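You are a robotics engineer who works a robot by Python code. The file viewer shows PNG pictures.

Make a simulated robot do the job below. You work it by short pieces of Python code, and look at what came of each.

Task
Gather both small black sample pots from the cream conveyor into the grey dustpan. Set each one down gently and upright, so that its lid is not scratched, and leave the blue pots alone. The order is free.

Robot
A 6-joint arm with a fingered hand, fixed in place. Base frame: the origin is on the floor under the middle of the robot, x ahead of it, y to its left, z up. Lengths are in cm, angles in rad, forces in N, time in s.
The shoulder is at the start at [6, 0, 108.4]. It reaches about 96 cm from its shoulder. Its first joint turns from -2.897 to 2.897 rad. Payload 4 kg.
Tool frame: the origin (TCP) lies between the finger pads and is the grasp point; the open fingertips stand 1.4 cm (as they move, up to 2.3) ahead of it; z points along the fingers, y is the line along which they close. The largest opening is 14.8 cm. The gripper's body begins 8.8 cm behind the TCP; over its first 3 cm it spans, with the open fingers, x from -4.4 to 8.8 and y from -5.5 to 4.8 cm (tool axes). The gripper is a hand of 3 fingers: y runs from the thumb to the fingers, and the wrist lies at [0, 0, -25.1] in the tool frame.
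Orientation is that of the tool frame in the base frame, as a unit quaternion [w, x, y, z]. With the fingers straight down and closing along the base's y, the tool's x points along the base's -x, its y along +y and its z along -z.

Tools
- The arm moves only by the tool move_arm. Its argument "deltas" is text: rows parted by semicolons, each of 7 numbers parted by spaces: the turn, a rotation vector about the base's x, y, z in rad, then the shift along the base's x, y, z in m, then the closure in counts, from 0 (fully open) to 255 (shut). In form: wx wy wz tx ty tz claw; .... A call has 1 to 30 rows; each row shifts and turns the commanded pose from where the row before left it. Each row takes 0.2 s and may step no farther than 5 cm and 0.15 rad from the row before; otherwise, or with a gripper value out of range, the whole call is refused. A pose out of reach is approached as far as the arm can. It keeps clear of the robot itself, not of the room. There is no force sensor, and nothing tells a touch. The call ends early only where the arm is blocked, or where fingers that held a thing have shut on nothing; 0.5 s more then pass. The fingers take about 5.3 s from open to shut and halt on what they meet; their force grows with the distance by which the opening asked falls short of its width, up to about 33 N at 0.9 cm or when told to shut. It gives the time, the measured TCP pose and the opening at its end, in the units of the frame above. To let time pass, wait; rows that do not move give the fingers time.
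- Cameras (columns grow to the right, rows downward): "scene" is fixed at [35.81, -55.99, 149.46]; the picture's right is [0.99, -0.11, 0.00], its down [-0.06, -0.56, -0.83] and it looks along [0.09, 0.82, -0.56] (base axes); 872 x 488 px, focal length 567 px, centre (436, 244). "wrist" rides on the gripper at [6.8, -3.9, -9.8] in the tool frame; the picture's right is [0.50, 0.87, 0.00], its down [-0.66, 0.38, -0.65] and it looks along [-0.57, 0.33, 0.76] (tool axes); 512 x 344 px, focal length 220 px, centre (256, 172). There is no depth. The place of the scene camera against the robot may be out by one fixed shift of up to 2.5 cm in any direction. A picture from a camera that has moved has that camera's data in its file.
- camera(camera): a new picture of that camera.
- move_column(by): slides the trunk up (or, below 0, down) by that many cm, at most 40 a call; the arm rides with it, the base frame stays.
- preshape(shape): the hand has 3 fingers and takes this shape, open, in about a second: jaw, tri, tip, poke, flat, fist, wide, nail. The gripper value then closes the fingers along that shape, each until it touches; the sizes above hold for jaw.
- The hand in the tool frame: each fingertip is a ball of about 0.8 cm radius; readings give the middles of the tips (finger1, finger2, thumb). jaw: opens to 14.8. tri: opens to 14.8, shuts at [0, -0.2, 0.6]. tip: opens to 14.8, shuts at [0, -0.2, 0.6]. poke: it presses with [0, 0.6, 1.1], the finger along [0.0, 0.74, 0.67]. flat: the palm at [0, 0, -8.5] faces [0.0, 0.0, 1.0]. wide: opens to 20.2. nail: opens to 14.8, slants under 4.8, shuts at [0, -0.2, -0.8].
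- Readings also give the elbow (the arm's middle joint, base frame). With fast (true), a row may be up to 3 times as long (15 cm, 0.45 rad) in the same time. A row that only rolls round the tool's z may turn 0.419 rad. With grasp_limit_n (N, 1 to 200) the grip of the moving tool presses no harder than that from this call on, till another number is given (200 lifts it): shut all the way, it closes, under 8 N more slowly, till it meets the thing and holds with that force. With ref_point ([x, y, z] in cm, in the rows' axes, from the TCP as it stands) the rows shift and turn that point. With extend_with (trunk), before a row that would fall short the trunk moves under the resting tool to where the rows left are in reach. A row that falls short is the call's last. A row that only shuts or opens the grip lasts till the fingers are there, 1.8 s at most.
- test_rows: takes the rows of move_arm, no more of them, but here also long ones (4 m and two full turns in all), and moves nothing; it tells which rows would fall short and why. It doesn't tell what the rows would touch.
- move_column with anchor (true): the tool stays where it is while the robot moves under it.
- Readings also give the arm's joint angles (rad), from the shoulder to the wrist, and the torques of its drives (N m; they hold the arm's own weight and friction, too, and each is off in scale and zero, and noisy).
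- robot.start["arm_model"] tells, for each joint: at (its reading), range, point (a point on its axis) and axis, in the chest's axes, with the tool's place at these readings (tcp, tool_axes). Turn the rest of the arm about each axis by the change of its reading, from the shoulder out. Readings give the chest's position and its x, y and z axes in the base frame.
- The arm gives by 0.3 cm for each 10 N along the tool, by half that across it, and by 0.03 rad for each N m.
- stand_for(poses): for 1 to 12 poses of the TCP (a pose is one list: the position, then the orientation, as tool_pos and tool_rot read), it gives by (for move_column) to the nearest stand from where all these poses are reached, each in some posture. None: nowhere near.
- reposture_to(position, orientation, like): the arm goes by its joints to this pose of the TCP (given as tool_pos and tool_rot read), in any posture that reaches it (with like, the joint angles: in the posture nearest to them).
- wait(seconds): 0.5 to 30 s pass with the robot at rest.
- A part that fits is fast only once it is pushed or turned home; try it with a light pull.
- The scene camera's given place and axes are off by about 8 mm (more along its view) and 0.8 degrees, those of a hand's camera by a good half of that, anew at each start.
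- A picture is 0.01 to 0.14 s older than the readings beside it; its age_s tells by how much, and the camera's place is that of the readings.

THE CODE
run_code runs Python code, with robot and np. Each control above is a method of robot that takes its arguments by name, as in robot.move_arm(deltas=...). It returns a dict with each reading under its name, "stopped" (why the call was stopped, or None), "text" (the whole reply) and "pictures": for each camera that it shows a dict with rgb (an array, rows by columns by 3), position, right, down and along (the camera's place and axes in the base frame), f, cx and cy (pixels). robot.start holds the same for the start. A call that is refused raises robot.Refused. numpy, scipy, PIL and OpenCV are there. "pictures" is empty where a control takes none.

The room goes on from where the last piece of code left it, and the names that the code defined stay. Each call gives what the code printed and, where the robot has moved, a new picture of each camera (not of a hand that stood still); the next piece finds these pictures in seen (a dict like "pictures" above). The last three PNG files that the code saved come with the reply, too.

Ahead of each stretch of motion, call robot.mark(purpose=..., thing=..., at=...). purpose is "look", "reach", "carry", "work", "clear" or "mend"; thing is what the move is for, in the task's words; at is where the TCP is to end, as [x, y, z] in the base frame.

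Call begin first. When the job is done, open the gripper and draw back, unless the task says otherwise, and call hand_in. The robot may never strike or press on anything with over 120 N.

Request:
begin()

```text
The code runs in /workdir/runs/start0.
t: 0.0
tool_pos: [10.7, 37.89, 122.84]
tool_rot: [0.0, 0.001, 1.0, 0.0]
gripper_width: 14.79
shape: jaw
fingertips: [[7.1, 4.09, 0.62], [-7.12, 4.14, 0.58], [0.02, -8.21, 0.55]]
joint angles: [-1.447, 0.073, 0.0, 1.59, -0.553, 1.782, -0.677]
joint torques: [0.49, -9.72, 0.07, -7.32, -0.06, -0.02, -0.11]
elbow: [6.69, 6.58, 147.18]
trunk travel left (down, up): [-51.5, 7.5]
chest position: [-0.03, 0.07, 108.38]
chest axes: [[1.0, 0.0004, 0.0005], [-0.0004, 1.0, -0.001], [-0.0005, 0.001, 1.0]]
at 0 s; pictures: scene, wrist
```

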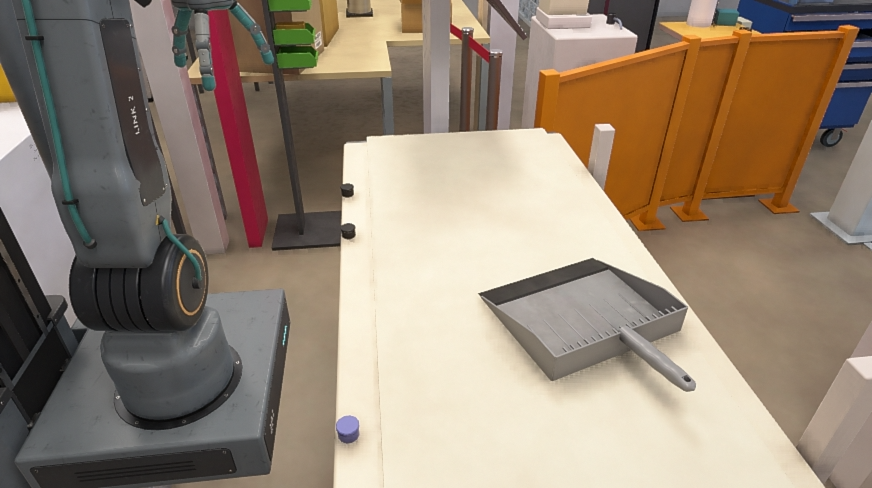

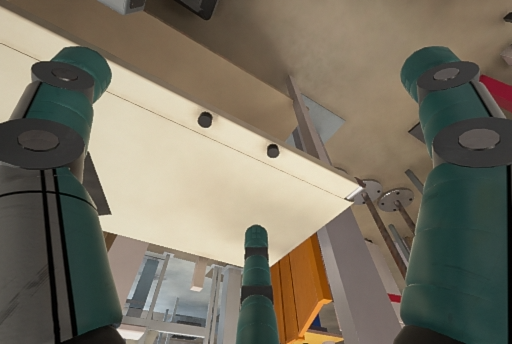

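```python
import numpy as np, cv2
from PIL import Image
s=robot.start
for k,v in s.items():
    if k!='pictures': print(k,':',v)
for k,p in s['pictures'].items():
    print(k,{a:(b if a!='rgb' else b.shape) for a,b in p.items()})
print([m for m in dir(robot) if not m.startswith('_')])
def save(p,name,box=None,sc=1):
    im=Image.fromarray(p['rgb'] if isinstance(p,dict) else p)
    if box: im=im.crop(box)
    im=im.resize((int(im.width*sc),int(im.height*sc)),Image.BICUBIC)
    im.save(name)
save(s['pictures']['scene'],'a.png',(300,110,740,488),2.5)
save(s['pictures']['wrist'],'b.png',None,2.5)
```

```text
stopped : None
text : t: 0.0
tool_pos: [10.7, 37.89, 122.84]
tool_rot: [0.0, 0.001, 1.0, 0.0]
gripper_width: 14.79
shape: jaw
fingertips: [[7.1, 4.09, 0.62], [-7.12, 4.14, 0.58], [0.02, -8.21, 0.55]]
joint angles: [-1.447, 0.073, 0.0, 1.59, -0.553, 1.782, -0.677]
joint torques: [0.49, -9.72, 0.07, -7.32, -0.06, -0.02, -0.11]
elbow: [6.69, 6.58, 147.18]
trunk travel left (down, up): [-51.5, 7.5]
chest position: [-0.03, 0.07, 108.38]
chest axes: [[1.0, 0.0004, 0.0005], [-0.0004, 1.0, -0.001], [-0.0005, 0.001, 1.0]]
t : 0.0
tool_pos : [10.7, 37.89, 122.84]
tool_rot : [0.0, 0.001, 1.0, 0.0]
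gripper_width : 14.79
shape : jaw
fingertips : [[7.1, 4.09, 0.62], [-7.12, 4.14, 0.58], [0.02, -8.21, 0.55]]
joint angles : [-1.447, 0.073, 0.0, 1.59, -0.553, 1.782, -0.677]
joint torques : [0.49, -9.72, 0.07, -7.32, -0.06, -0.02, -0.11]
elbow : [6.69, 6.58, 147.18]
trunk travel left (down, up) : [-51.5, 7.5]
chest position : [-0.03, 0.07, 108.38]
chest axes : [[1.0, 0.0004, 0.0005], [-0.0004, 1.0, -0.001], [-0.0005, 0.001, 1.0]]
arm_model : {'at': [-1.44618, 0.07418, 0.0, 1.58947, -0.55292, 1.78163, -0.67806], 'range': [[-2.86234, 2.86234], [-1.46608, 2.05949], [0.0, 0.0], [0.03491, 2.56563], [-2.86234, 2.86234], [-2.86234, 2.86234], [-3.00197, 3.00197]], 'point': [[6.04, -0.09, -16.55], [6.05, -0.11, 0.05], [6.16, 0.75, 11.78], [6.9, 6.46, 38.88], [8.18, 16.66, 41.71], [10.8, 37.61, 39.77], [10.79, 37.63, 32.77]], 'axis': [[-0.0005, 0.001, -1.0], [-0.9922, 0.1244, 0.0006], [0.0, 0.0, 0.0], [-0.9922, 0.1244, 0.0006], [0.1238, 0.9881, -0.0917], [-0.6747, 0.5445, -0.4983], [-0.0014, 0.0018, -1.0]], 'slides': [False, False, False, False, False, False, False], 'tcp': [10.77, 37.66, 14.7], 'tool_axes': [[-1.0, 0.0006, 0.0014], [0.0006, 1.0, 0.0018], [-0.0014, 0.0018, -1.0]]}
scene {'position': array([ 35.81, -55.99, 149.46]), 'right': array([ 0.9942, -0.108 ,  0.    ]), 'down': array([-0.0609, -0.5603, -0.826 ]), 'along': array([ 0.0892,  0.8212, -0.5636]), 'f': 566.6, 'cx': 436.0, 'cy': 244.0, 'age_s': 0.064, 'rgb': (488, 872, 3)}
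wrist {'position': array([  3.84,  33.82, 132.62]), 'right': array([-4.991e-01,  8.665e-01,  5.000e-04]), 'down': array([0.6562, 0.3776, 0.6535]), 'along': array([ 0.5661,  0.3264, -0.757 ]), 'f': 219.7, 'cx': 256.0, 'cy': 172.0, 'age_s': 0.04, 'rgb': (344, 512, 3)}
['Refused', 'start']
at 0 s; pictures: a.png, b.png
```

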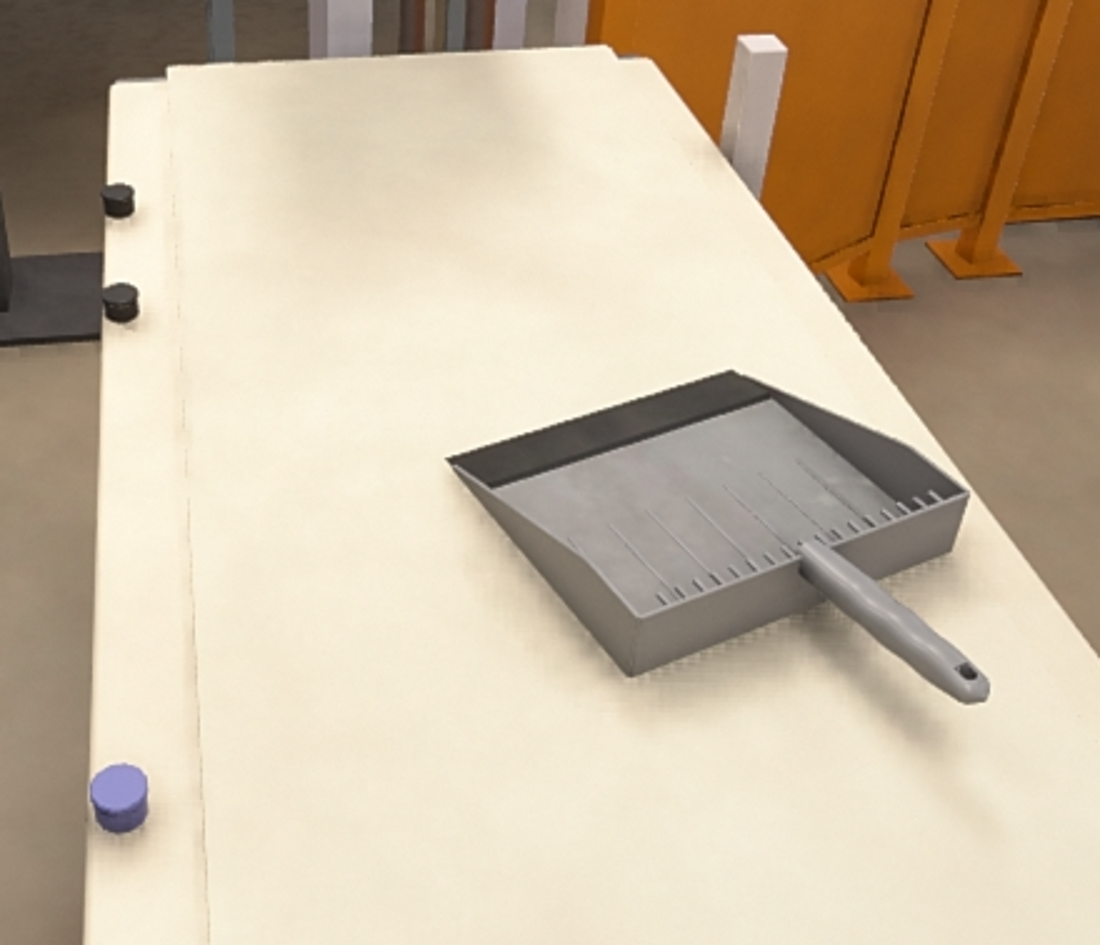

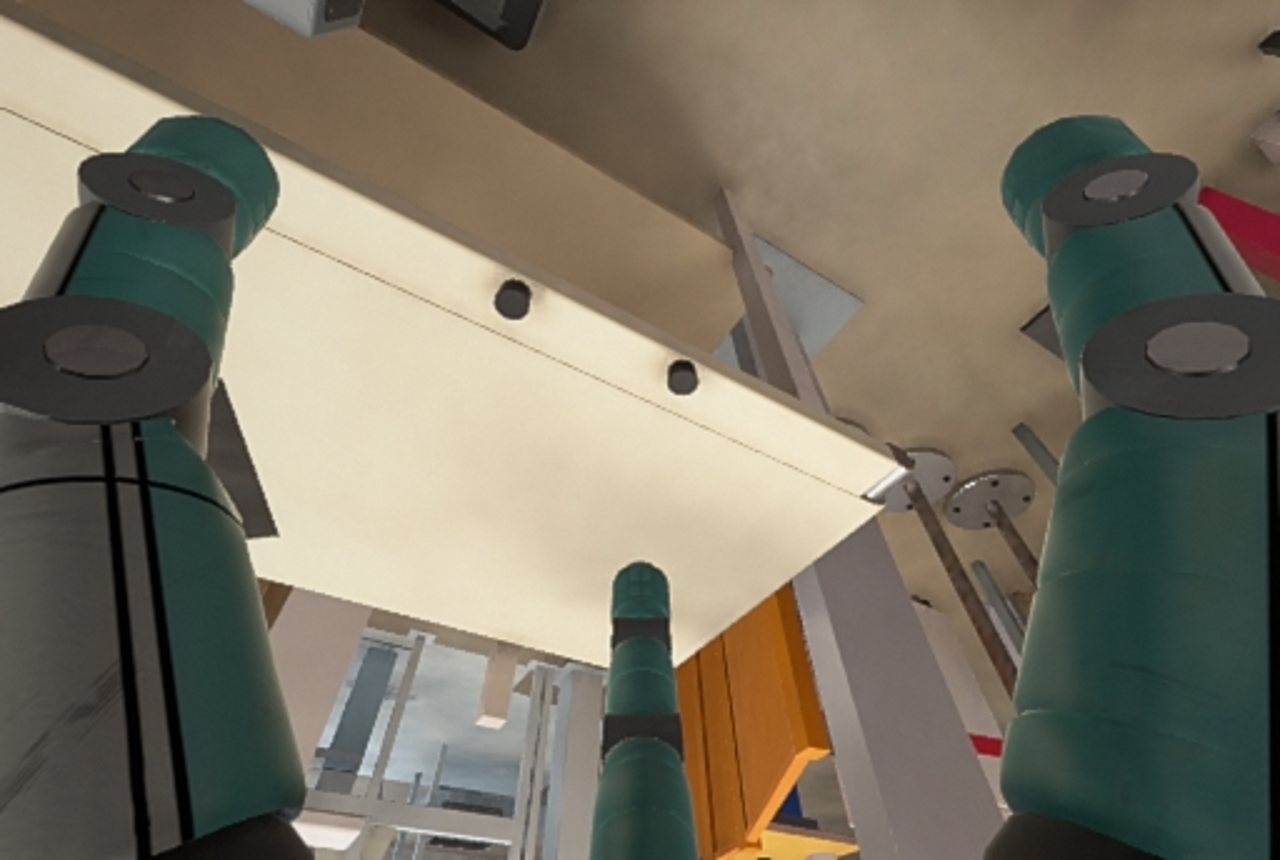

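```python
def ray(p,u,v):
    d=np.array(p['along'])+(u-p['cx'])/p['f']*np.array(p['right'])+(v-p['cy'])/p['f']*np.array(p['down'])
    return np.array(p['position'],float),d/np.linalg.norm(d)
def tri(*rays):
    A=np.zeros((3,3));b=np.zeros(3)
    for o,d in rays:
        M=np.eye(3)-np.outer(d,d);A+=M;b+=M@o
    x=np.linalg.solve(A,b)
    return x,[np.linalg.norm(np.cross(x-o,d)) for o,d in rays]
def onz(p,u,v,z):
    o,d=ray(p,u,v);return o+d*(z-o[2])/d[2]
def proj(p,x):
    r=np.array(x)-p['position'];z=r@p['along']
    return np.array([p['cx']+p['f']*(r@p['right'])/z,p['cy']+p['f']*(r@p['down'])/z])
np.set_printoptions(precision=2,suppress=True)
S0=s['pictures']['scene'];W0=s['pictures']['wrist']
for n,a,b in [('potA',(348.3,231),(204.8,119.8)),('potB',(347.3,190),(272.8,151)),('beltcorner',(367,136.5),(354,202)),('pancorner',(593,258.5),(110.5,214.5))]:
    print(n,tri(ray(S0,*a),ray(W0,*b)))
r=robot.camera(camera='scene');print(r['text']);S1=r['pictures']['scene']
r=robot.camera(camera='wrist');print(r['text']);W1=r['pictures']['wrist']
save(S1,'a.png',(320,165,400,255),10)
save(W1,'b.png',(180,90,380,220),6)
save(S1,'c.png',None,1.5)
```

```text
potA (array([28.62, 35.6 , 90.51]), [np.float64(0.45014949776357893), np.float64(0.4501494977635744)])
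potB (array([28.21, 52.44, 90.26]), [np.float64(0.2994346557647503), np.float64(0.29943465576474537)])
beltcorner (array([32.67, 84.58, 88.49]), [np.float64(0.1857522879419605), np.float64(0.18575228794197143)])
pancorner (array([72.32, 22.19, 90.52]), [np.float64(0.09586761361376774), np.float64(0.0958676136137823)])
taken
taken
at 0 s; pictures: a.png, b.png, c.png
```

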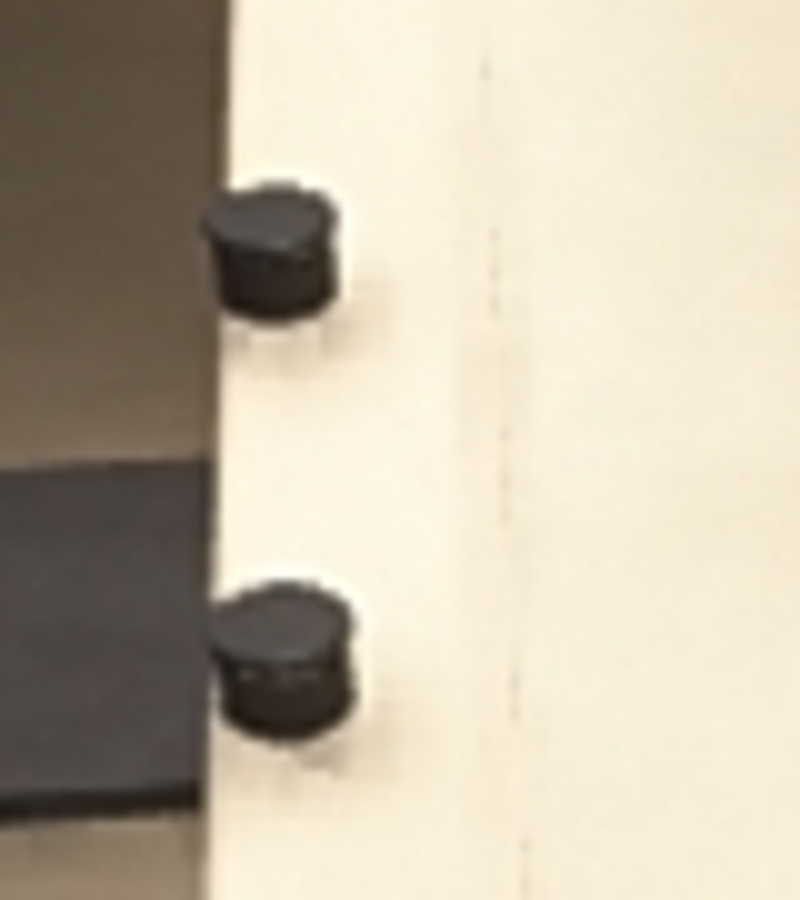

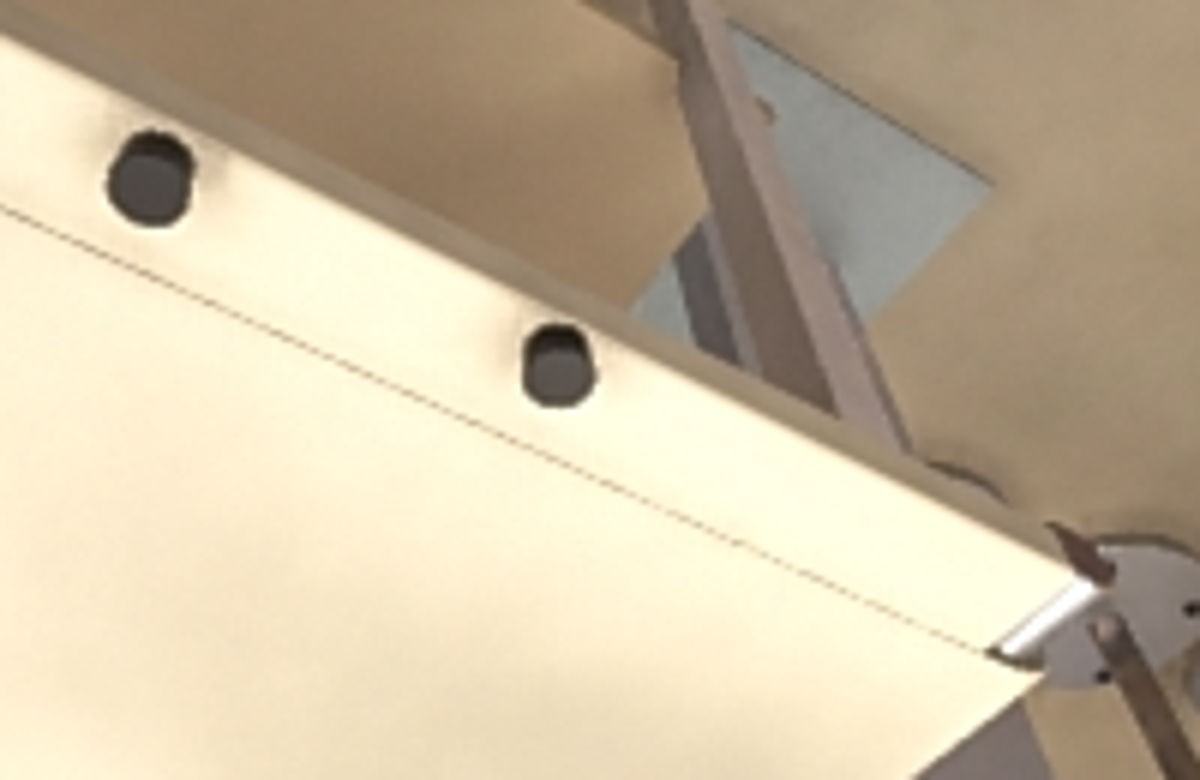

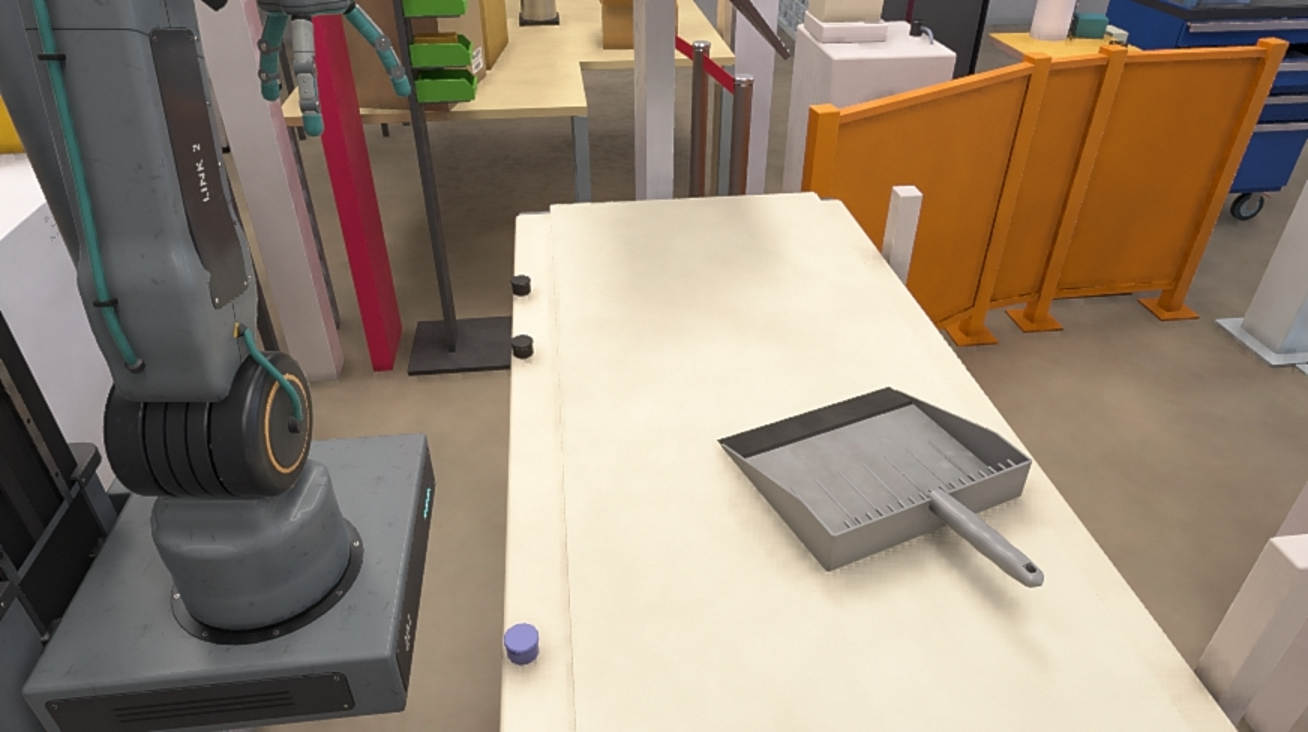

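```python
from scipy.spatial.transform import Rotation as Rot
def Rq(q): return Rot.from_quat([q[1],q[2],q[3],q[0]])
def tips(r):
    R=Rq(r['tool_rot']);return np.array(r['tool_pos'])+R.apply(np.array(r['fingertips']))
def show(p,name,box,sc,pts=(),lines=()):
    im=Image.fromarray(p['rgb']).crop(box);im=im.resize((int(im.width*sc),int(im.height*sc)),Image.BICUBIC)
    a=np.array(im).copy()
    f=lambda q:(int(round((q[0]-box[0])*sc)),int(round((q[1]-box[1])*sc)))
    for q in pts:
        if len(q)==3:q=proj(p,q)
        cv2.drawMarker(a,f(q),(255,0,0),cv2.MARKER_CROSS,12,1)
    for L in lines:
        L=[proj(p,q) if len(q)==3 else q for q in L]
        for i in range(len(L)-1): cv2.line(a,f(L[i]),f(L[i+1]),(255,0,0),1)
    Image.fromarray(a).save(name)
T=tips(s);print(T,[proj(S1,t) for t in T],[proj(W1,t) for t in T])
show(S1,'a.png',(160,0,290,100),8,T)
show(W1,'b.png',(0,0,512,344),2.5,T)
show(S1,'c.png',(465,245,705,400),5)
```

```text
[[  3.61  41.99 122.22]
 [ 17.83  42.02 122.26]
 [ 10.66  29.68 122.29]] [array([176.32,  58.44]), array([264.82,  55.45]), array([203.36,  80.81])] [array([407.82,  90.49]), array([257.37, 237.58]), array([107.18,  90.42])]
at 0 s; pictures: a.png, b.png, c.png
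```

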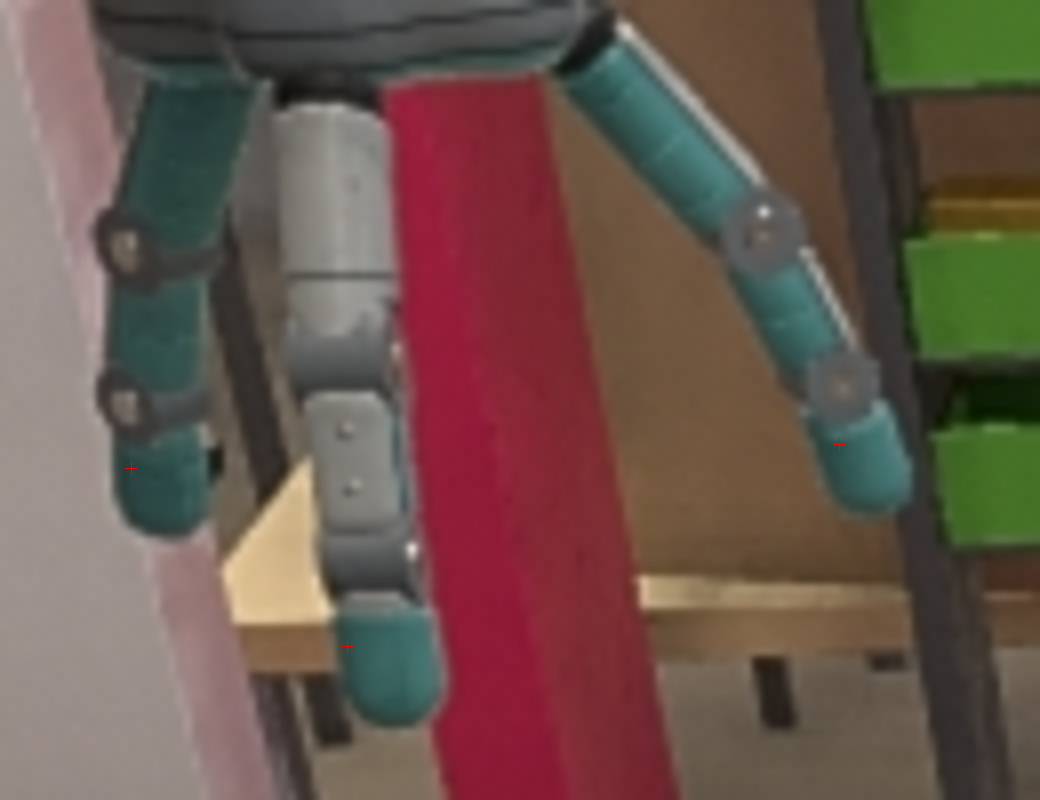

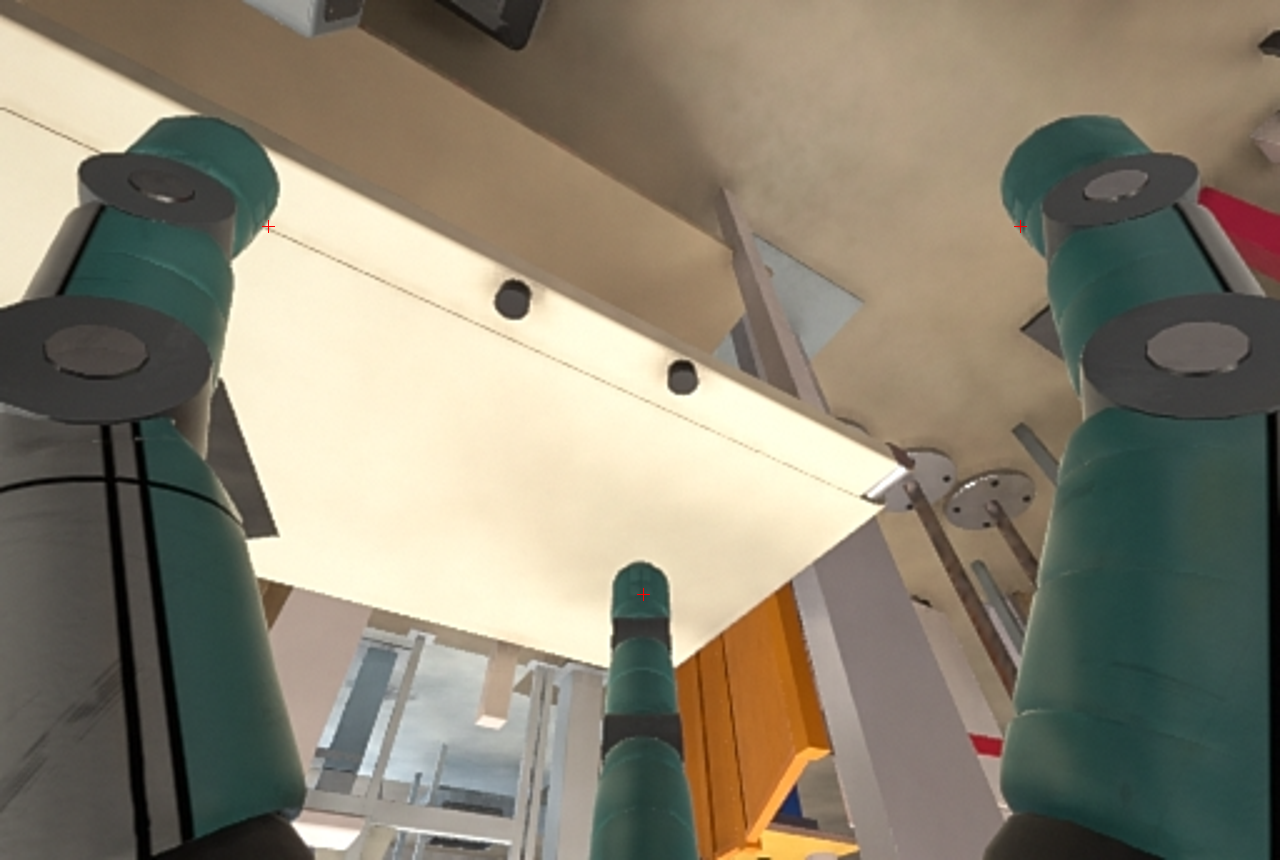

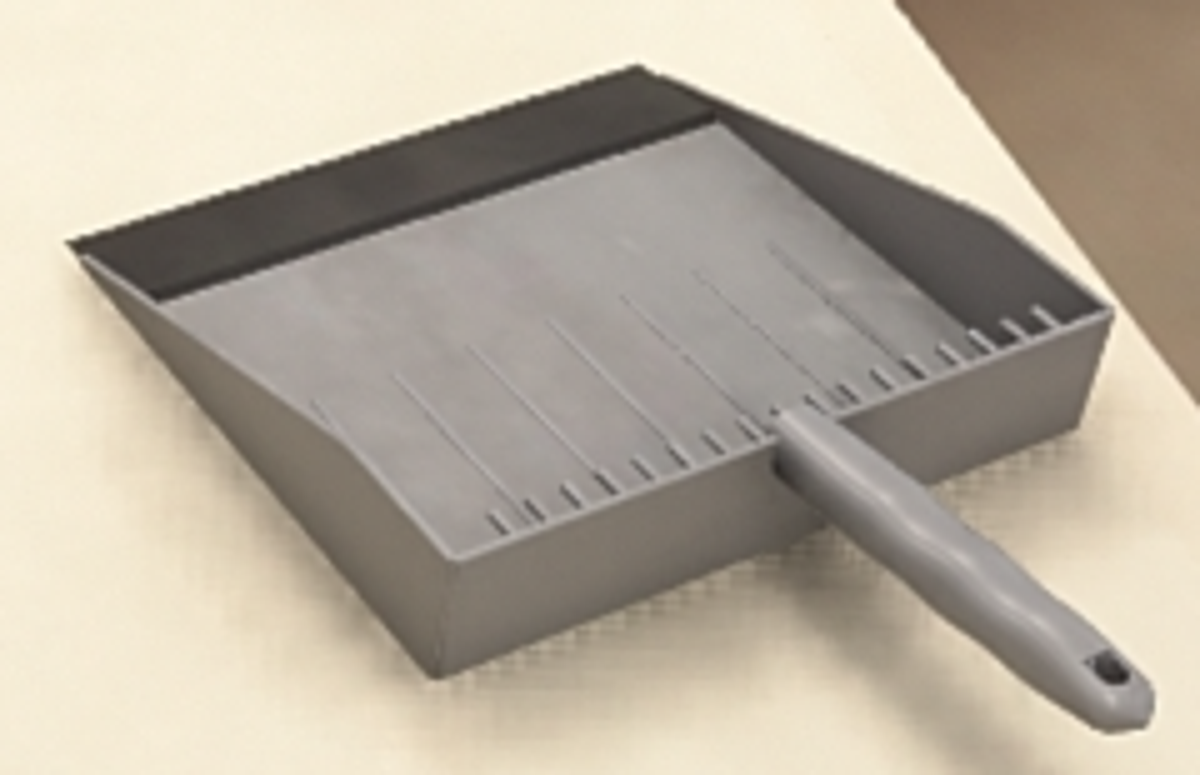

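```python
# straightness of seam in wrist picture
g=W1['rgb'].astype(float).mean(2)
P=[]
for u in list(range(2,36,3))+list(range(112,340,8)):
    v0=43+(198.5-43)*u/345
    vs=np.arange(int(v0)-4,int(v0)+6);c=g[vs,u];w=np.clip(np.median(c)-c-3,0,None)
    if w.sum()>0:P.append((u+.5,(w*vs).sum()/w.sum()+.5))
P=np.array(P);c=np.polyfit(P[:,0],P[:,1],1);print(c,P[:,1]-np.polyval(c,P[:,0]))
pan_px={'lipL':(465+66/5,245+243/5),'lipR':(465+638/5,245+64/5),'backL':(465+436/5,245+680/5),'backR':(465+1079/5,245+427/5)}
for z in (88.5,89.5,90.5):
    print(z,{k:onz(S1,*v,z) for k,v in pan_px.items()})
R0=Rq([0,0,1,0])
def Ryaw(deg): return Rot.from_euler('z',deg,degrees=True)*R0
cur={'p':np.array(s['tool_pos']),'R':Rq(s['tool_rot']),'c':0}
def row(dR,dp,c): return ' '.join('%.5f'%x for x in list(dR)+list(np.array(dp)/100))+' %d'%round(c)
def longrows(poses):
    p,R=cur['p'],cur['R'];o=[]
    for q,y in poses:
        R2=Ryaw(y);o.append(row((R2*R.inv()).as_rotvec(),np.array(q)-p,cur['c']));p,R=np.array(q),R2
    return ';'.join(o)
print(robot.test_rows(deltas=longrows([((28.4,35.6,102),-55),((28.4,35.6,91),-55),((28.4,35.6,101),-55),((69,9,101),-84),((69,9,91),-84),((69,9,101),-84),((28.2,52.4,101),-55),((28.2,52.4,91),-55),((28.2,52.4,101),-55),((62,6,101),-84),((62,6,91),-84),((60,8,110),-84)]))['text'])
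```

```text
[ 0.45 43.03] [-0.21 -0.26 -0.26 -0.14 -0.1  -0.26 -0.19 -0.19 -0.28 -0.18 -0.24  2.9
  0.   -0.17 -0.1  -0.21 -0.04  0.   -0.13  0.04  0.05 -0.17  0.16  0.01
 -0.12 -0.06 -0.08  0.01  0.09 -0.13  0.13  0.09 -0.13  0.24 -0.05  0.
 -0.32  0.16  0.12  0.14 -0.1 ]
88.5 {'lipL': array([50.95, 17.26, 88.5 ]), 'lipR': array([73.67, 25.23, 88.5 ]), 'backL': array([58.04, -3.  , 88.5 ]), 'backR': array([80.85,  4.93, 88.5 ])}
89.5 {'lipL': array([50.7 , 16.06, 89.5 ]), 'lipR': array([73.05, 23.9 , 89.5 ]), 'backL': array([57.68, -3.87, 89.5 ]), 'backR': array([80.11,  3.93, 89.5 ])}
90.5 {'lipL': array([50.45, 14.86, 90.5 ]), 'lipR': array([72.43, 22.56, 90.5 ]), 'backL': array([57.31, -4.73, 90.5 ]), 'backR': array([79.37,  2.93, 90.5 ])}
every row is in reach
fingertips at the last pose, as now bent (base frame): [[63.3, 15.4, 109.6], [64.8, 1.3, 109.6], [51.9, 7.0, 109.6]]
at 0 s; pictures: scene, wrist
```

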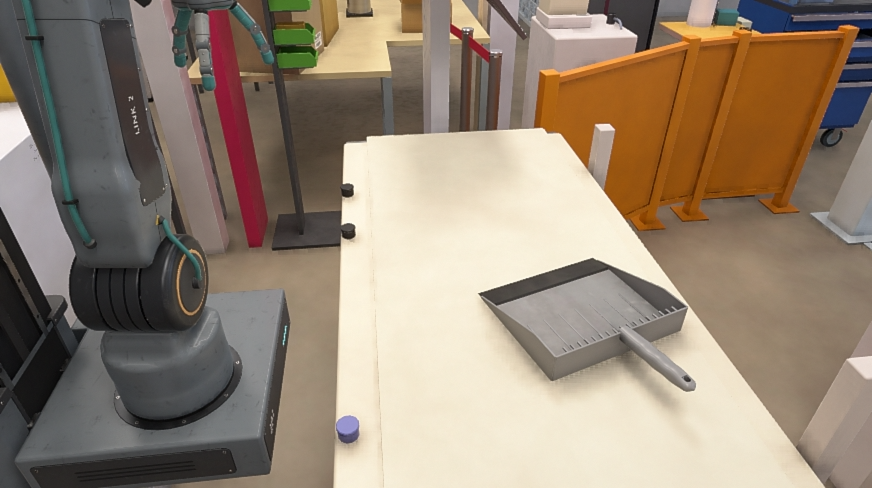

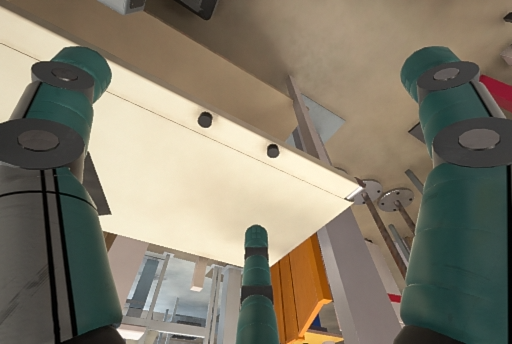

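```python
cur['yaw']=0.0
LOG=[]
def path(pts,yaw=None,c=None,n=14,crange=(0,1),yrange=(0,1),smooth=0.0,**kw):
    """smooth path from commanded pose through pts"""
    P=np.array([cur['p']]+[np.array(q,float) for q in pts])
    seg=np.linalg.norm(np.diff(P,axis=0),axis=1);L=np.r_[0,np.cumsum(seg)]
    t=np.arange(1,n+1)/n;e=0.5-0.5*np.cos(np.pi*t)
    Q=np.array([np.interp(e*L[-1],L,P[:,i]) for i in range(3)]).T
    R1=Ryaw(yaw) if yaw is not None else cur['R']
    rv=(R1*cur['R'].inv()).as_rotvec()
    ty=np.clip((t-yrange[0])/(yrange[1]-yrange[0]),0,1);ey=0.5-0.5*np.cos(np.pi*ty)
    c1=cur['c'] if c is None else c
    tc=np.clip((t-crange[0])/(crange[1]-crange[0]),0,1)
    rows=[];p=cur['p'];e0=0
    for i in range(n):
        rows.append(row(rv*(ey[i]-e0),Q[i]-p,cur['c']+(c1-cur['c'])*tc[i]));p=Q[i];e0=ey[i]
    r=robot.move_arm(deltas=';'.join(rows),**kw)
    cur.update(p=Q[-1],R=R1,c=c1)
    print(r['text']);return r
def snap(r,name):
    S=robot.camera(camera='scene')['pictures']['scene'];W=robot.camera(camera='wrist')['pictures']['wrist']
    LOG.append(dict(name=name,r=r,S=S,W=W));return S,W
LOG.append(dict(name='start',r=s,S=S1,W=W1))
robot.mark(purpose='reach',thing='nearer black sample pot',at=[28.4,35.6,100])
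r=path([(28.4,35.6,100)],yaw=-55,c=135,n=15)
S2,W2=snap(r,'overA')
T=tips(r)
show(W2,'a.png',(0,0,512,344),2.5,T)
show(S2,'b.png',(290,130,410,250),8,T)
```

```text
t: 4.4
tool_pos: [28.53, 35.58, 100.32]
tool_rot: [0.0, 0.459, 0.889, 0.0]
gripper_width: 7.0
shape: jaw
fingertips: [[3.67, 2.09, 0.6], [-3.63, 2.09, 0.54], [0.0, -4.25, 0.59]]
joint angles: [-1.005, 0.342, 0.0, 1.984, -0.25, 0.951, 0.134]
joint torques: [0.9, -14.18, 0.11, -5.98, -0.12, -0.04, -0.1]
elbow: [14.89, 14.06, 144.22]
joints allow a turn about the tool's z of: [2.793, -3.142]
trunk travel left (down, up): [-51.5, 7.5]
chest position: [0.01, 0.08, 108.38]
chest axes: [[1.0, 0.0, 0.0001], [0.0, 1.0, -0.0011], [-0.0001, 0.0011, 1.0]]
at 4 s; pictures: scene, wrist, a.png, b.png
```

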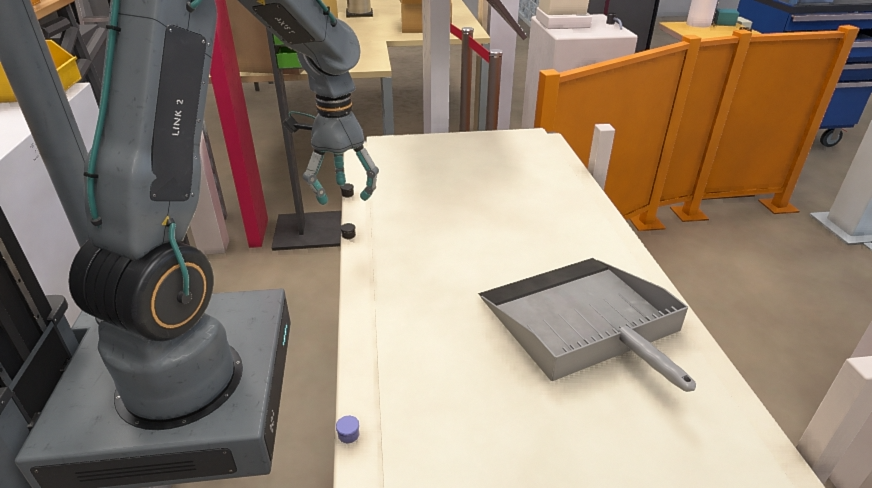

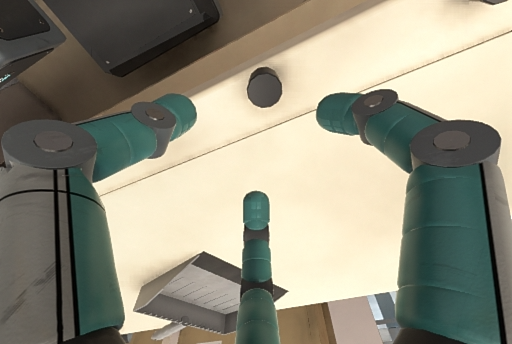

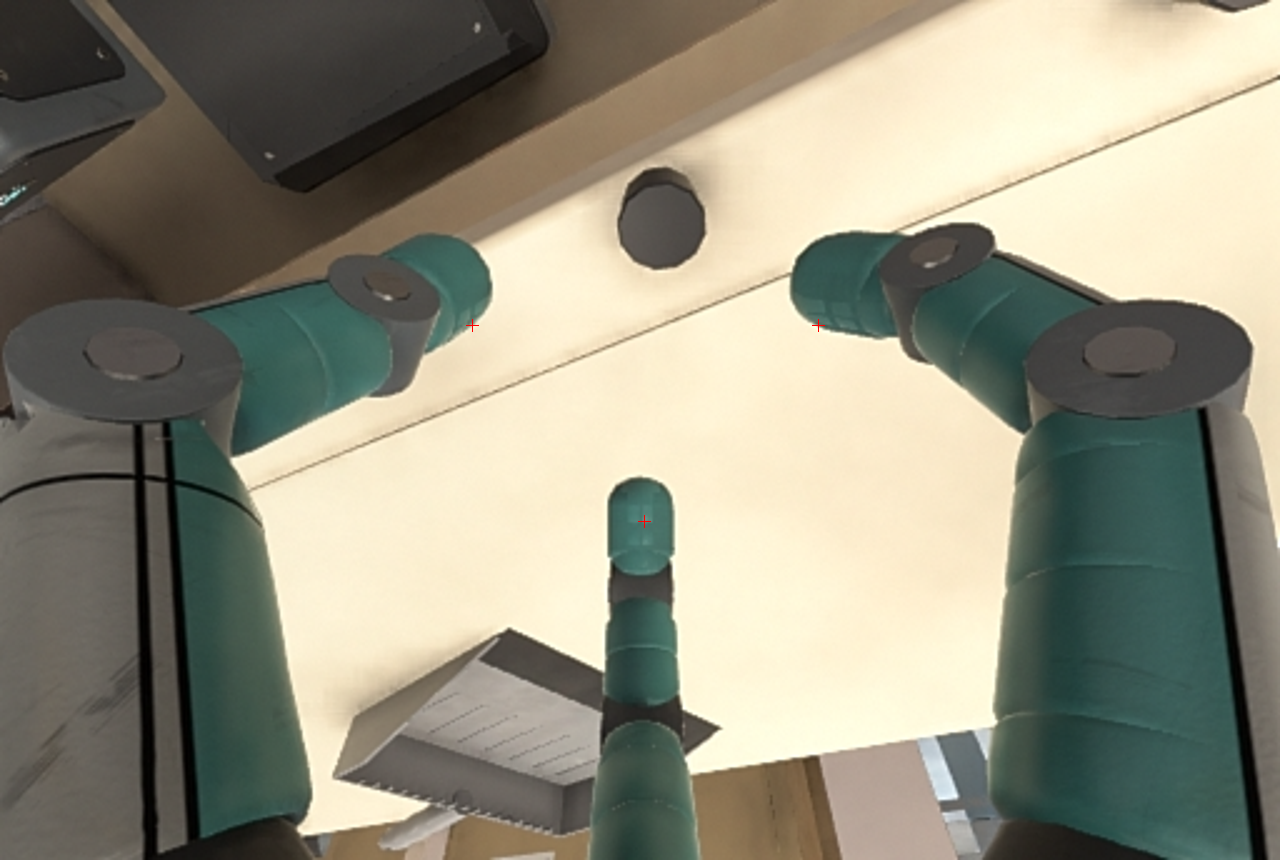

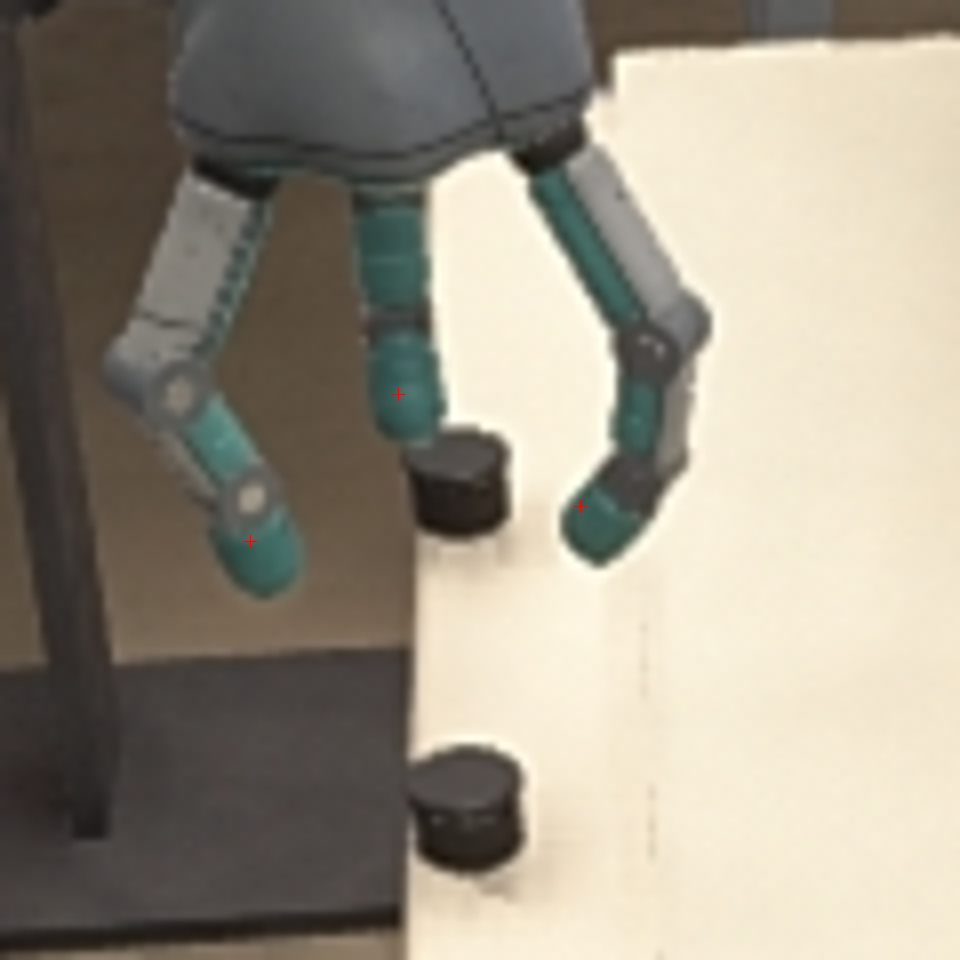

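```python
show(W2,'a.png',(150,55,370,235),6)
show(W2,'b.png',(120,240,300,344),7)
show(W1,'c.png',(50,35,130,225),6)
```

```text
at 4 s; pictures: a.png, b.png, c.png
```

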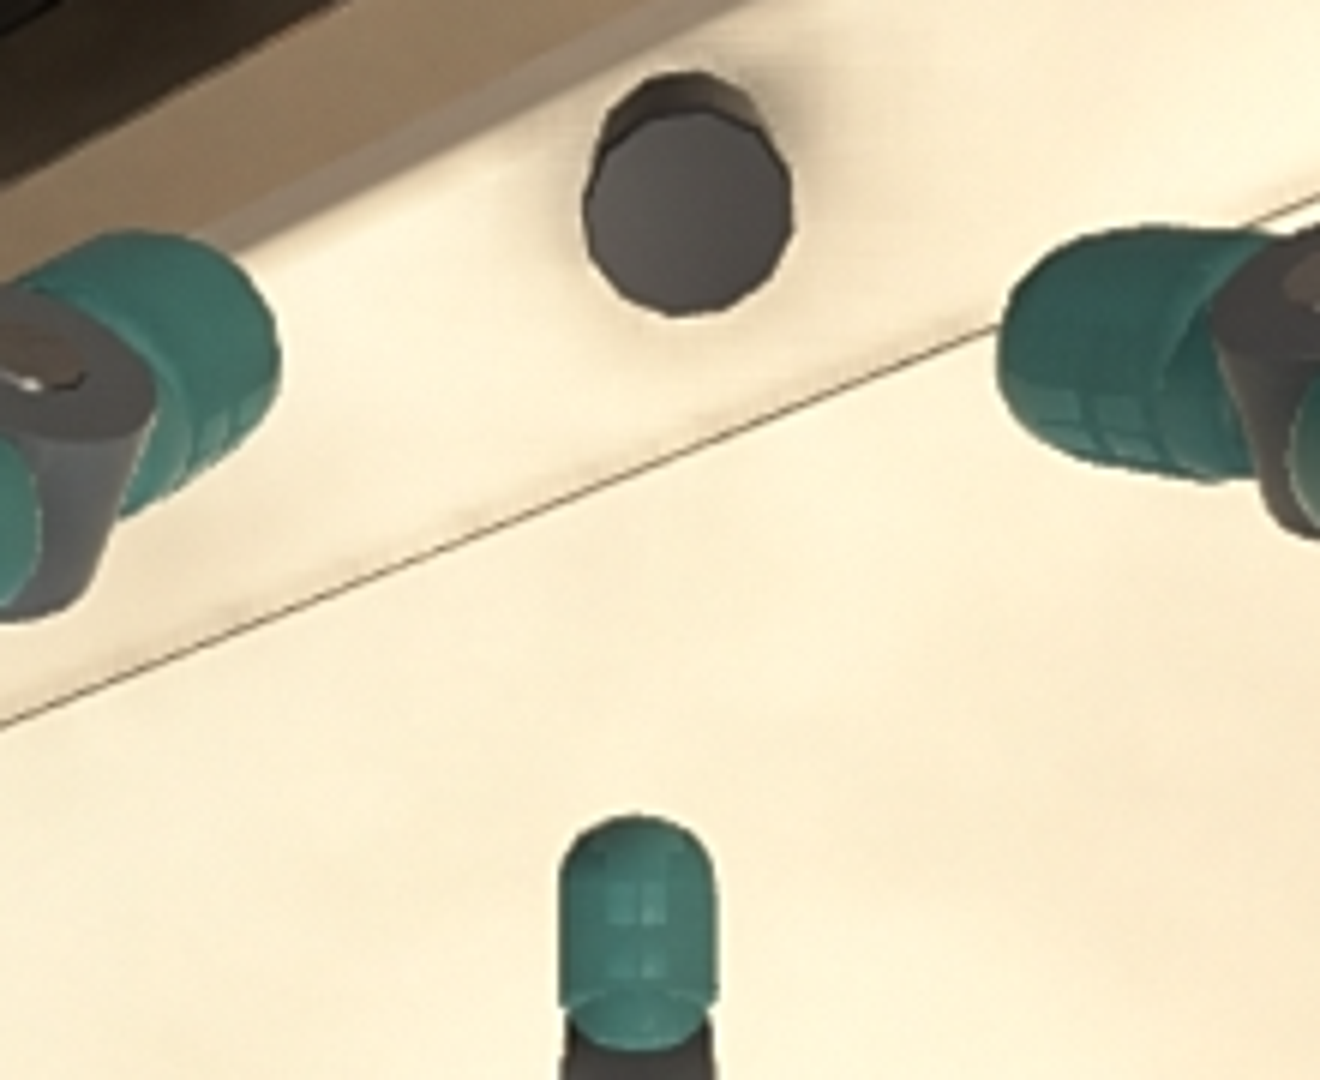

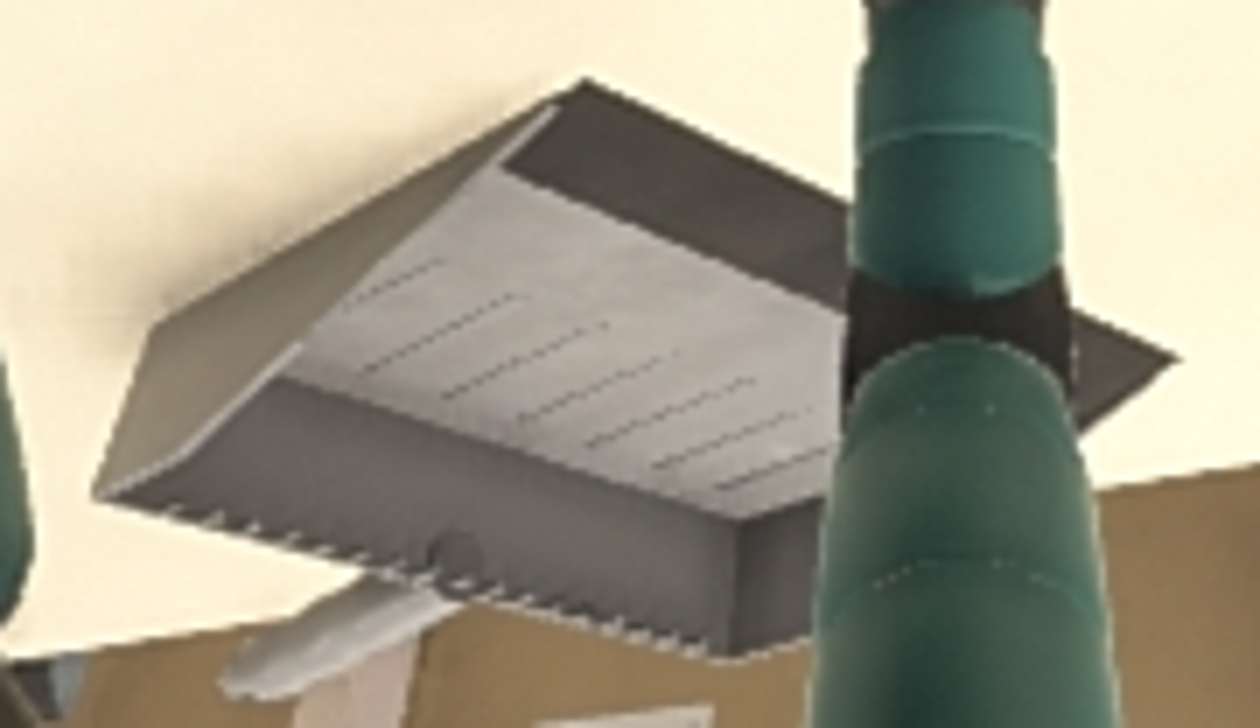

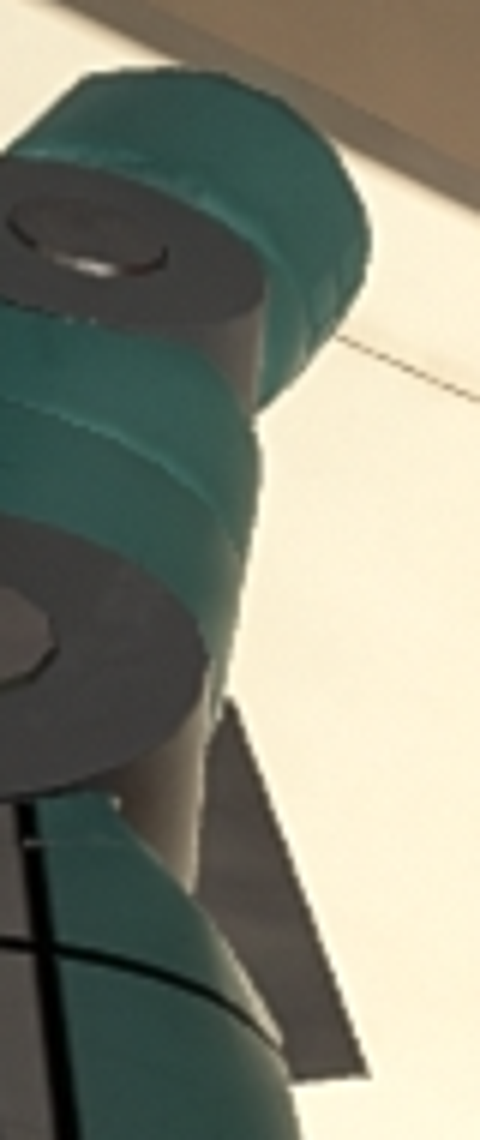

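```python
from scipy.optimize import least_squares
def Z(o,sc,*pts): 
    a=[(o[0]+x/sc,o[1]+y/sc) for x,y in pts];return a if len(a)>1 else a[0]
def corr(p,x):
    M=np.array([p['right'],p['down'],p['along']]).T
    U,_,Vt=np.linalg.svd(M);M=U@Vt
    M2=M@Rot.from_rotvec(x[3:6]).as_matrix()
    q=dict(p);q.update(position=p['position']+M@x[:3],right=M2[:,0],down=M2[:,1],along=M2[:,2]);return q
# (log index, cam, finger, outline pts)
OUT=[(0,2,Z((50,35),6,(210,70),(280,100),(335,155),(365,210),(371,255),(358,305))),
(0,0,Z((0,0),2.5,(1002,190),(1012,153),(1040,128),(1075,116),(1008,215))),
(0,1,Z((0,0),2.5,(640,562),(614,585),(667,585),(622,569),(658,569))),
(1,2,Z((150,55),6,(180,237),(235,262),(270,310),(281,360),(270,405),(240,440))),
(1,0,Z((150,55),6,(1100,230),(1045,250),(1008,290),(997,340),(1005,390),(1040,437))),
(1,1,Z((150,55),6,(637,814),(590,830),(563,870),(685,830),(712,870)))]
STIP=[(0,0,Z((160,0),8,(162,490))),(0,2,Z((160,0),8,(391,675))),(0,1,Z((160,0),8,(866,470))),
(1,2,Z((290,130),8,(265,560))),(1,0,Z((290,130),8,(410,410))),(1,1,Z((290,130),8,(598,526)))]
OBS={'A':[(0,'S',(348,227.2)),(1,'W',(264.7,90.3)),(0,'W',(205,121.5))],
'B':[(0,'S',(347.2,186.8)),(0,'W',(273.2,153))],
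'lipL':[(0,'S',pan_px['lipL']),(1,'W',Z((120,240),7,(586,77))),(0,'W',Z((50,35),6,(230,697)))],
'lipR':[(0,'S',pan_px['lipR']),(1,'W',Z((120,240),7,(1183,358))),(0,'W',Z((50,35),6,(370,1077)))],
'backL':[(0,'S',pan_px['backL']),(1,'W',Z((120,240),7,(152,327)))],
'backR':[(0,'S',pan_px['backR'])],
'topL':[(0,'S',Z((465,245),5,(455,563))),(1,'W',Z((120,240),7,(92,497)))],
'topR':[(0,'S',Z((465,245),5,(1114,313))),(1,'W',Z((120,240),7,(735,661)))],
'corner':[(0,'S',(367,136.5)),(0,'W',(354,202))]}
SAME=[(['lipL','lipR','backL','backR'],0.08),(['lipL','corner'],0.3),(['topL','topR'],0.05),(['A','B'],0.05)]
def BA(tipw=1.0,verbose=True):
    names=list(OBS)
    x0=np.r_[np.zeros(12),0.9,np.concatenate([onz(LOG[OBS[n][0][0]][OBS[n][0][1]],*OBS[n][0][2],90) for n in names])]
    def res(x,lab=False):
        o=[];L=[]
        C={}
        def cam(i,c):
            if (i,c) not in C:C[i,c]=corr(LOG[i][c],x[:6] if c=='S' else x[6:12])
            return C[i,c]
        def add(l,v): v=np.atleast_1d(v);o.extend(v);L.append((l,v))
        add('priorS',x[:6]/np.array([1.5,1.5,1.8,.012,.012,.012]));add('priorW',x[6:12]/np.array([.45,.45,.7,.008,.008,.008]));add('rt',(x[12]-.9)/.1)
        for i,f,pts in OUT:
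            T=tips(LOG[i]['r'])[f];c=cam(i,'W')
            add(('out',i,f),np.array([(np.linalg.norm(np.cross(T-ray(c,*q)[0],ray(c,*q)[1]))-x[12])/.1*tipw for q in pts]))
        for i,f,q in STIP: add(('stip',i,f),(proj(cam(i,'S'),tips(LOG[i]['r'])[f])-q)/0.9)
        X={n:x[13+3*k:16+3*k] for k,n in enumerate(names)}
        for n in names:
            for i,c,q in OBS[n]: add((n,i,c),(proj(cam(i,c),X[n])-q)/0.7)
        for g,sg in SAME:
            z=np.array([X[n][2] for n in g]);add(tuple(g),(z-z.mean())/sg)
        return (L,X) if lab else np.array(o)
    f=least_squares(res,x0);L,X=res(f.x,True)
    sd=np.sqrt(np.diag(np.linalg.inv(f.jac.T@f.jac)))
    print('cost',f.cost,'S',f.x[:3],np.degrees(f.x[3:6]),'W',f.x[6:9],np.degrees(f.x[9:12]),'rt',f.x[12])
    for k,n in enumerate(names):print(n,X[n],sd[13+3*k:16+3*k])
    if verbose:
        for l,v in L:
            if np.abs(v).max()>1.2:print(l,v)
    return f.x[:6],f.x[6:12],X
BA(0.01);xS,xW,X=BA()
```

```text
cost 5.830364918350007 S [-0.84  0.14 -1.08] [ 0.23  0.34 -0.01] W [0.07 0.55 0.89] [-0.26  0.35  0.11] rt 0.8996319701255385
A [28.63 36.4  91.58] [0.13 0.18 0.21]
B [28.26 52.89 91.58] [0.19 0.27 0.22]
lipL [50.42 15.74 89.97] [0.2  0.25 0.23]
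lipR [72.98 23.54 90.02] [0.28 0.32 0.24]
backL [57.28 -4.45 90.02] [0.28 0.3  0.24]
backR [79.98  3.45 90.  ] [0.37 0.39 0.25]
topL [57.28 -4.44 94.6 ] [0.27 0.3  0.24]
topR [79.97  3.54 94.6 ] [0.33 0.36 0.24]
corner [32.68 84.17 89.6 ] [0.34 0.55 0.38]
priorW [ 0.15  1.23  1.27 -0.57  0.75  0.25]
cost 12.17577219289215 S [-0.96  0.16 -1.08] [0.2  0.38 0.13] W [0.01 0.5  1.09] [-0.24  0.32  0.16] rt 0.8293488149748259
A [28.6  36.33 91.59] [0.08 0.06 0.16]
B [28.25 52.77 91.59] [0.16 0.2  0.17]
lipL [50.35 15.74 89.85] [0.16 0.16 0.16]
lipR [72.92 23.48 89.89] [0.25 0.2  0.17]
backL [57.19 -4.44 89.88] [0.2  0.23 0.17]
backR [79.9   3.36 89.87] [0.3  0.29 0.18]
topL [57.2  -4.42 94.44] [0.2  0.24 0.17]
topR [79.9   3.48 94.43] [0.27 0.25 0.17]
corner [32.72 83.99 89.56] [0.28 0.49 0.34]
priorW [ 0.03  1.1   1.56 -0.53  0.71  0.34]
('out', 0, 2) [-0.36 -0.36 -0.34  0.19  0.66  1.38]
at 4 s; pictures: none, as the robot has not moved
```

```python
Wc=corr(W2,xW);Sc=corr(S2,xS)
rim=Z((150,55),6,(583,200),(794,215),(690,317),(690,109),(620,290),(760,283),(600,152),(782,155))
print([np.linalg.norm(onz(Wc,*q,X['A'][2])-X['A']).round(2) for q in rim])
def circ(c,r): return [np.array(c)+r*np.array([np.cos(a),np.sin(a),0]) for a in np.linspace(0,2*np.pi,37)]
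robot.mark(purpose='reach',thing='nearer black sample pot',at=[28.6,36.3,91.5])
off=np.array(r['tool_pos'])-cur['p'];print('off',off)
r=path([np.array([28.6,36.33,92.8])-off],c=170,n=8)
S3,W3=snap(r,'nearA');T=tips(r)
Wc=corr(W3,xW);Sc=corr(S3,xS)
LL=[circ(X['A'],1.35),circ(X['A']-[0,0,1.75],1.3)]
show(Wc,'a.png',(170,70,350,220),7,T,LL)
show(Sc,'b.png',(310,185,390,255),12,T,LL)
```

```text
[np.float64(1.44), np.float64(1.43), np.float64(1.52), np.float64(1.32), np.float64(1.46), np.float64(1.44), np.float64(1.43), np.float64(1.41)]
off [ 0.13 -0.02  0.32]
t: 6.7
tool_pos: [28.5, 36.34, 92.84]
tool_rot: [0.002, 0.462, 0.887, 0.001]
gripper_width: 4.75
shape: jaw
fingertips: [[2.77, 1.6, 0.58], [-2.53, 1.53, 0.46], [-0.07, -3.3, 0.57]]
joint angles: [-1.019, 0.483, 0.0, 2.042, -0.19, 0.712, 0.23]
joint torques: [0.58, -11.99, -0.36, -3.55, -0.1, 0.03, -0.04]
elbow: [17.61, 18.37, 141.49]
joints allow a turn about the tool's z of: [2.793, -3.142]
trunk travel left (down, up): [-51.5, 7.5]
chest position: [-0.01, 0.06, 108.39]
chest axes: [[1.0, 0.0, 0.0003], [0.0, 1.0, -0.001], [-0.0003, 0.001, 1.0]]
at 7 s; pictures: scene, wrist, a.png, b.png
```

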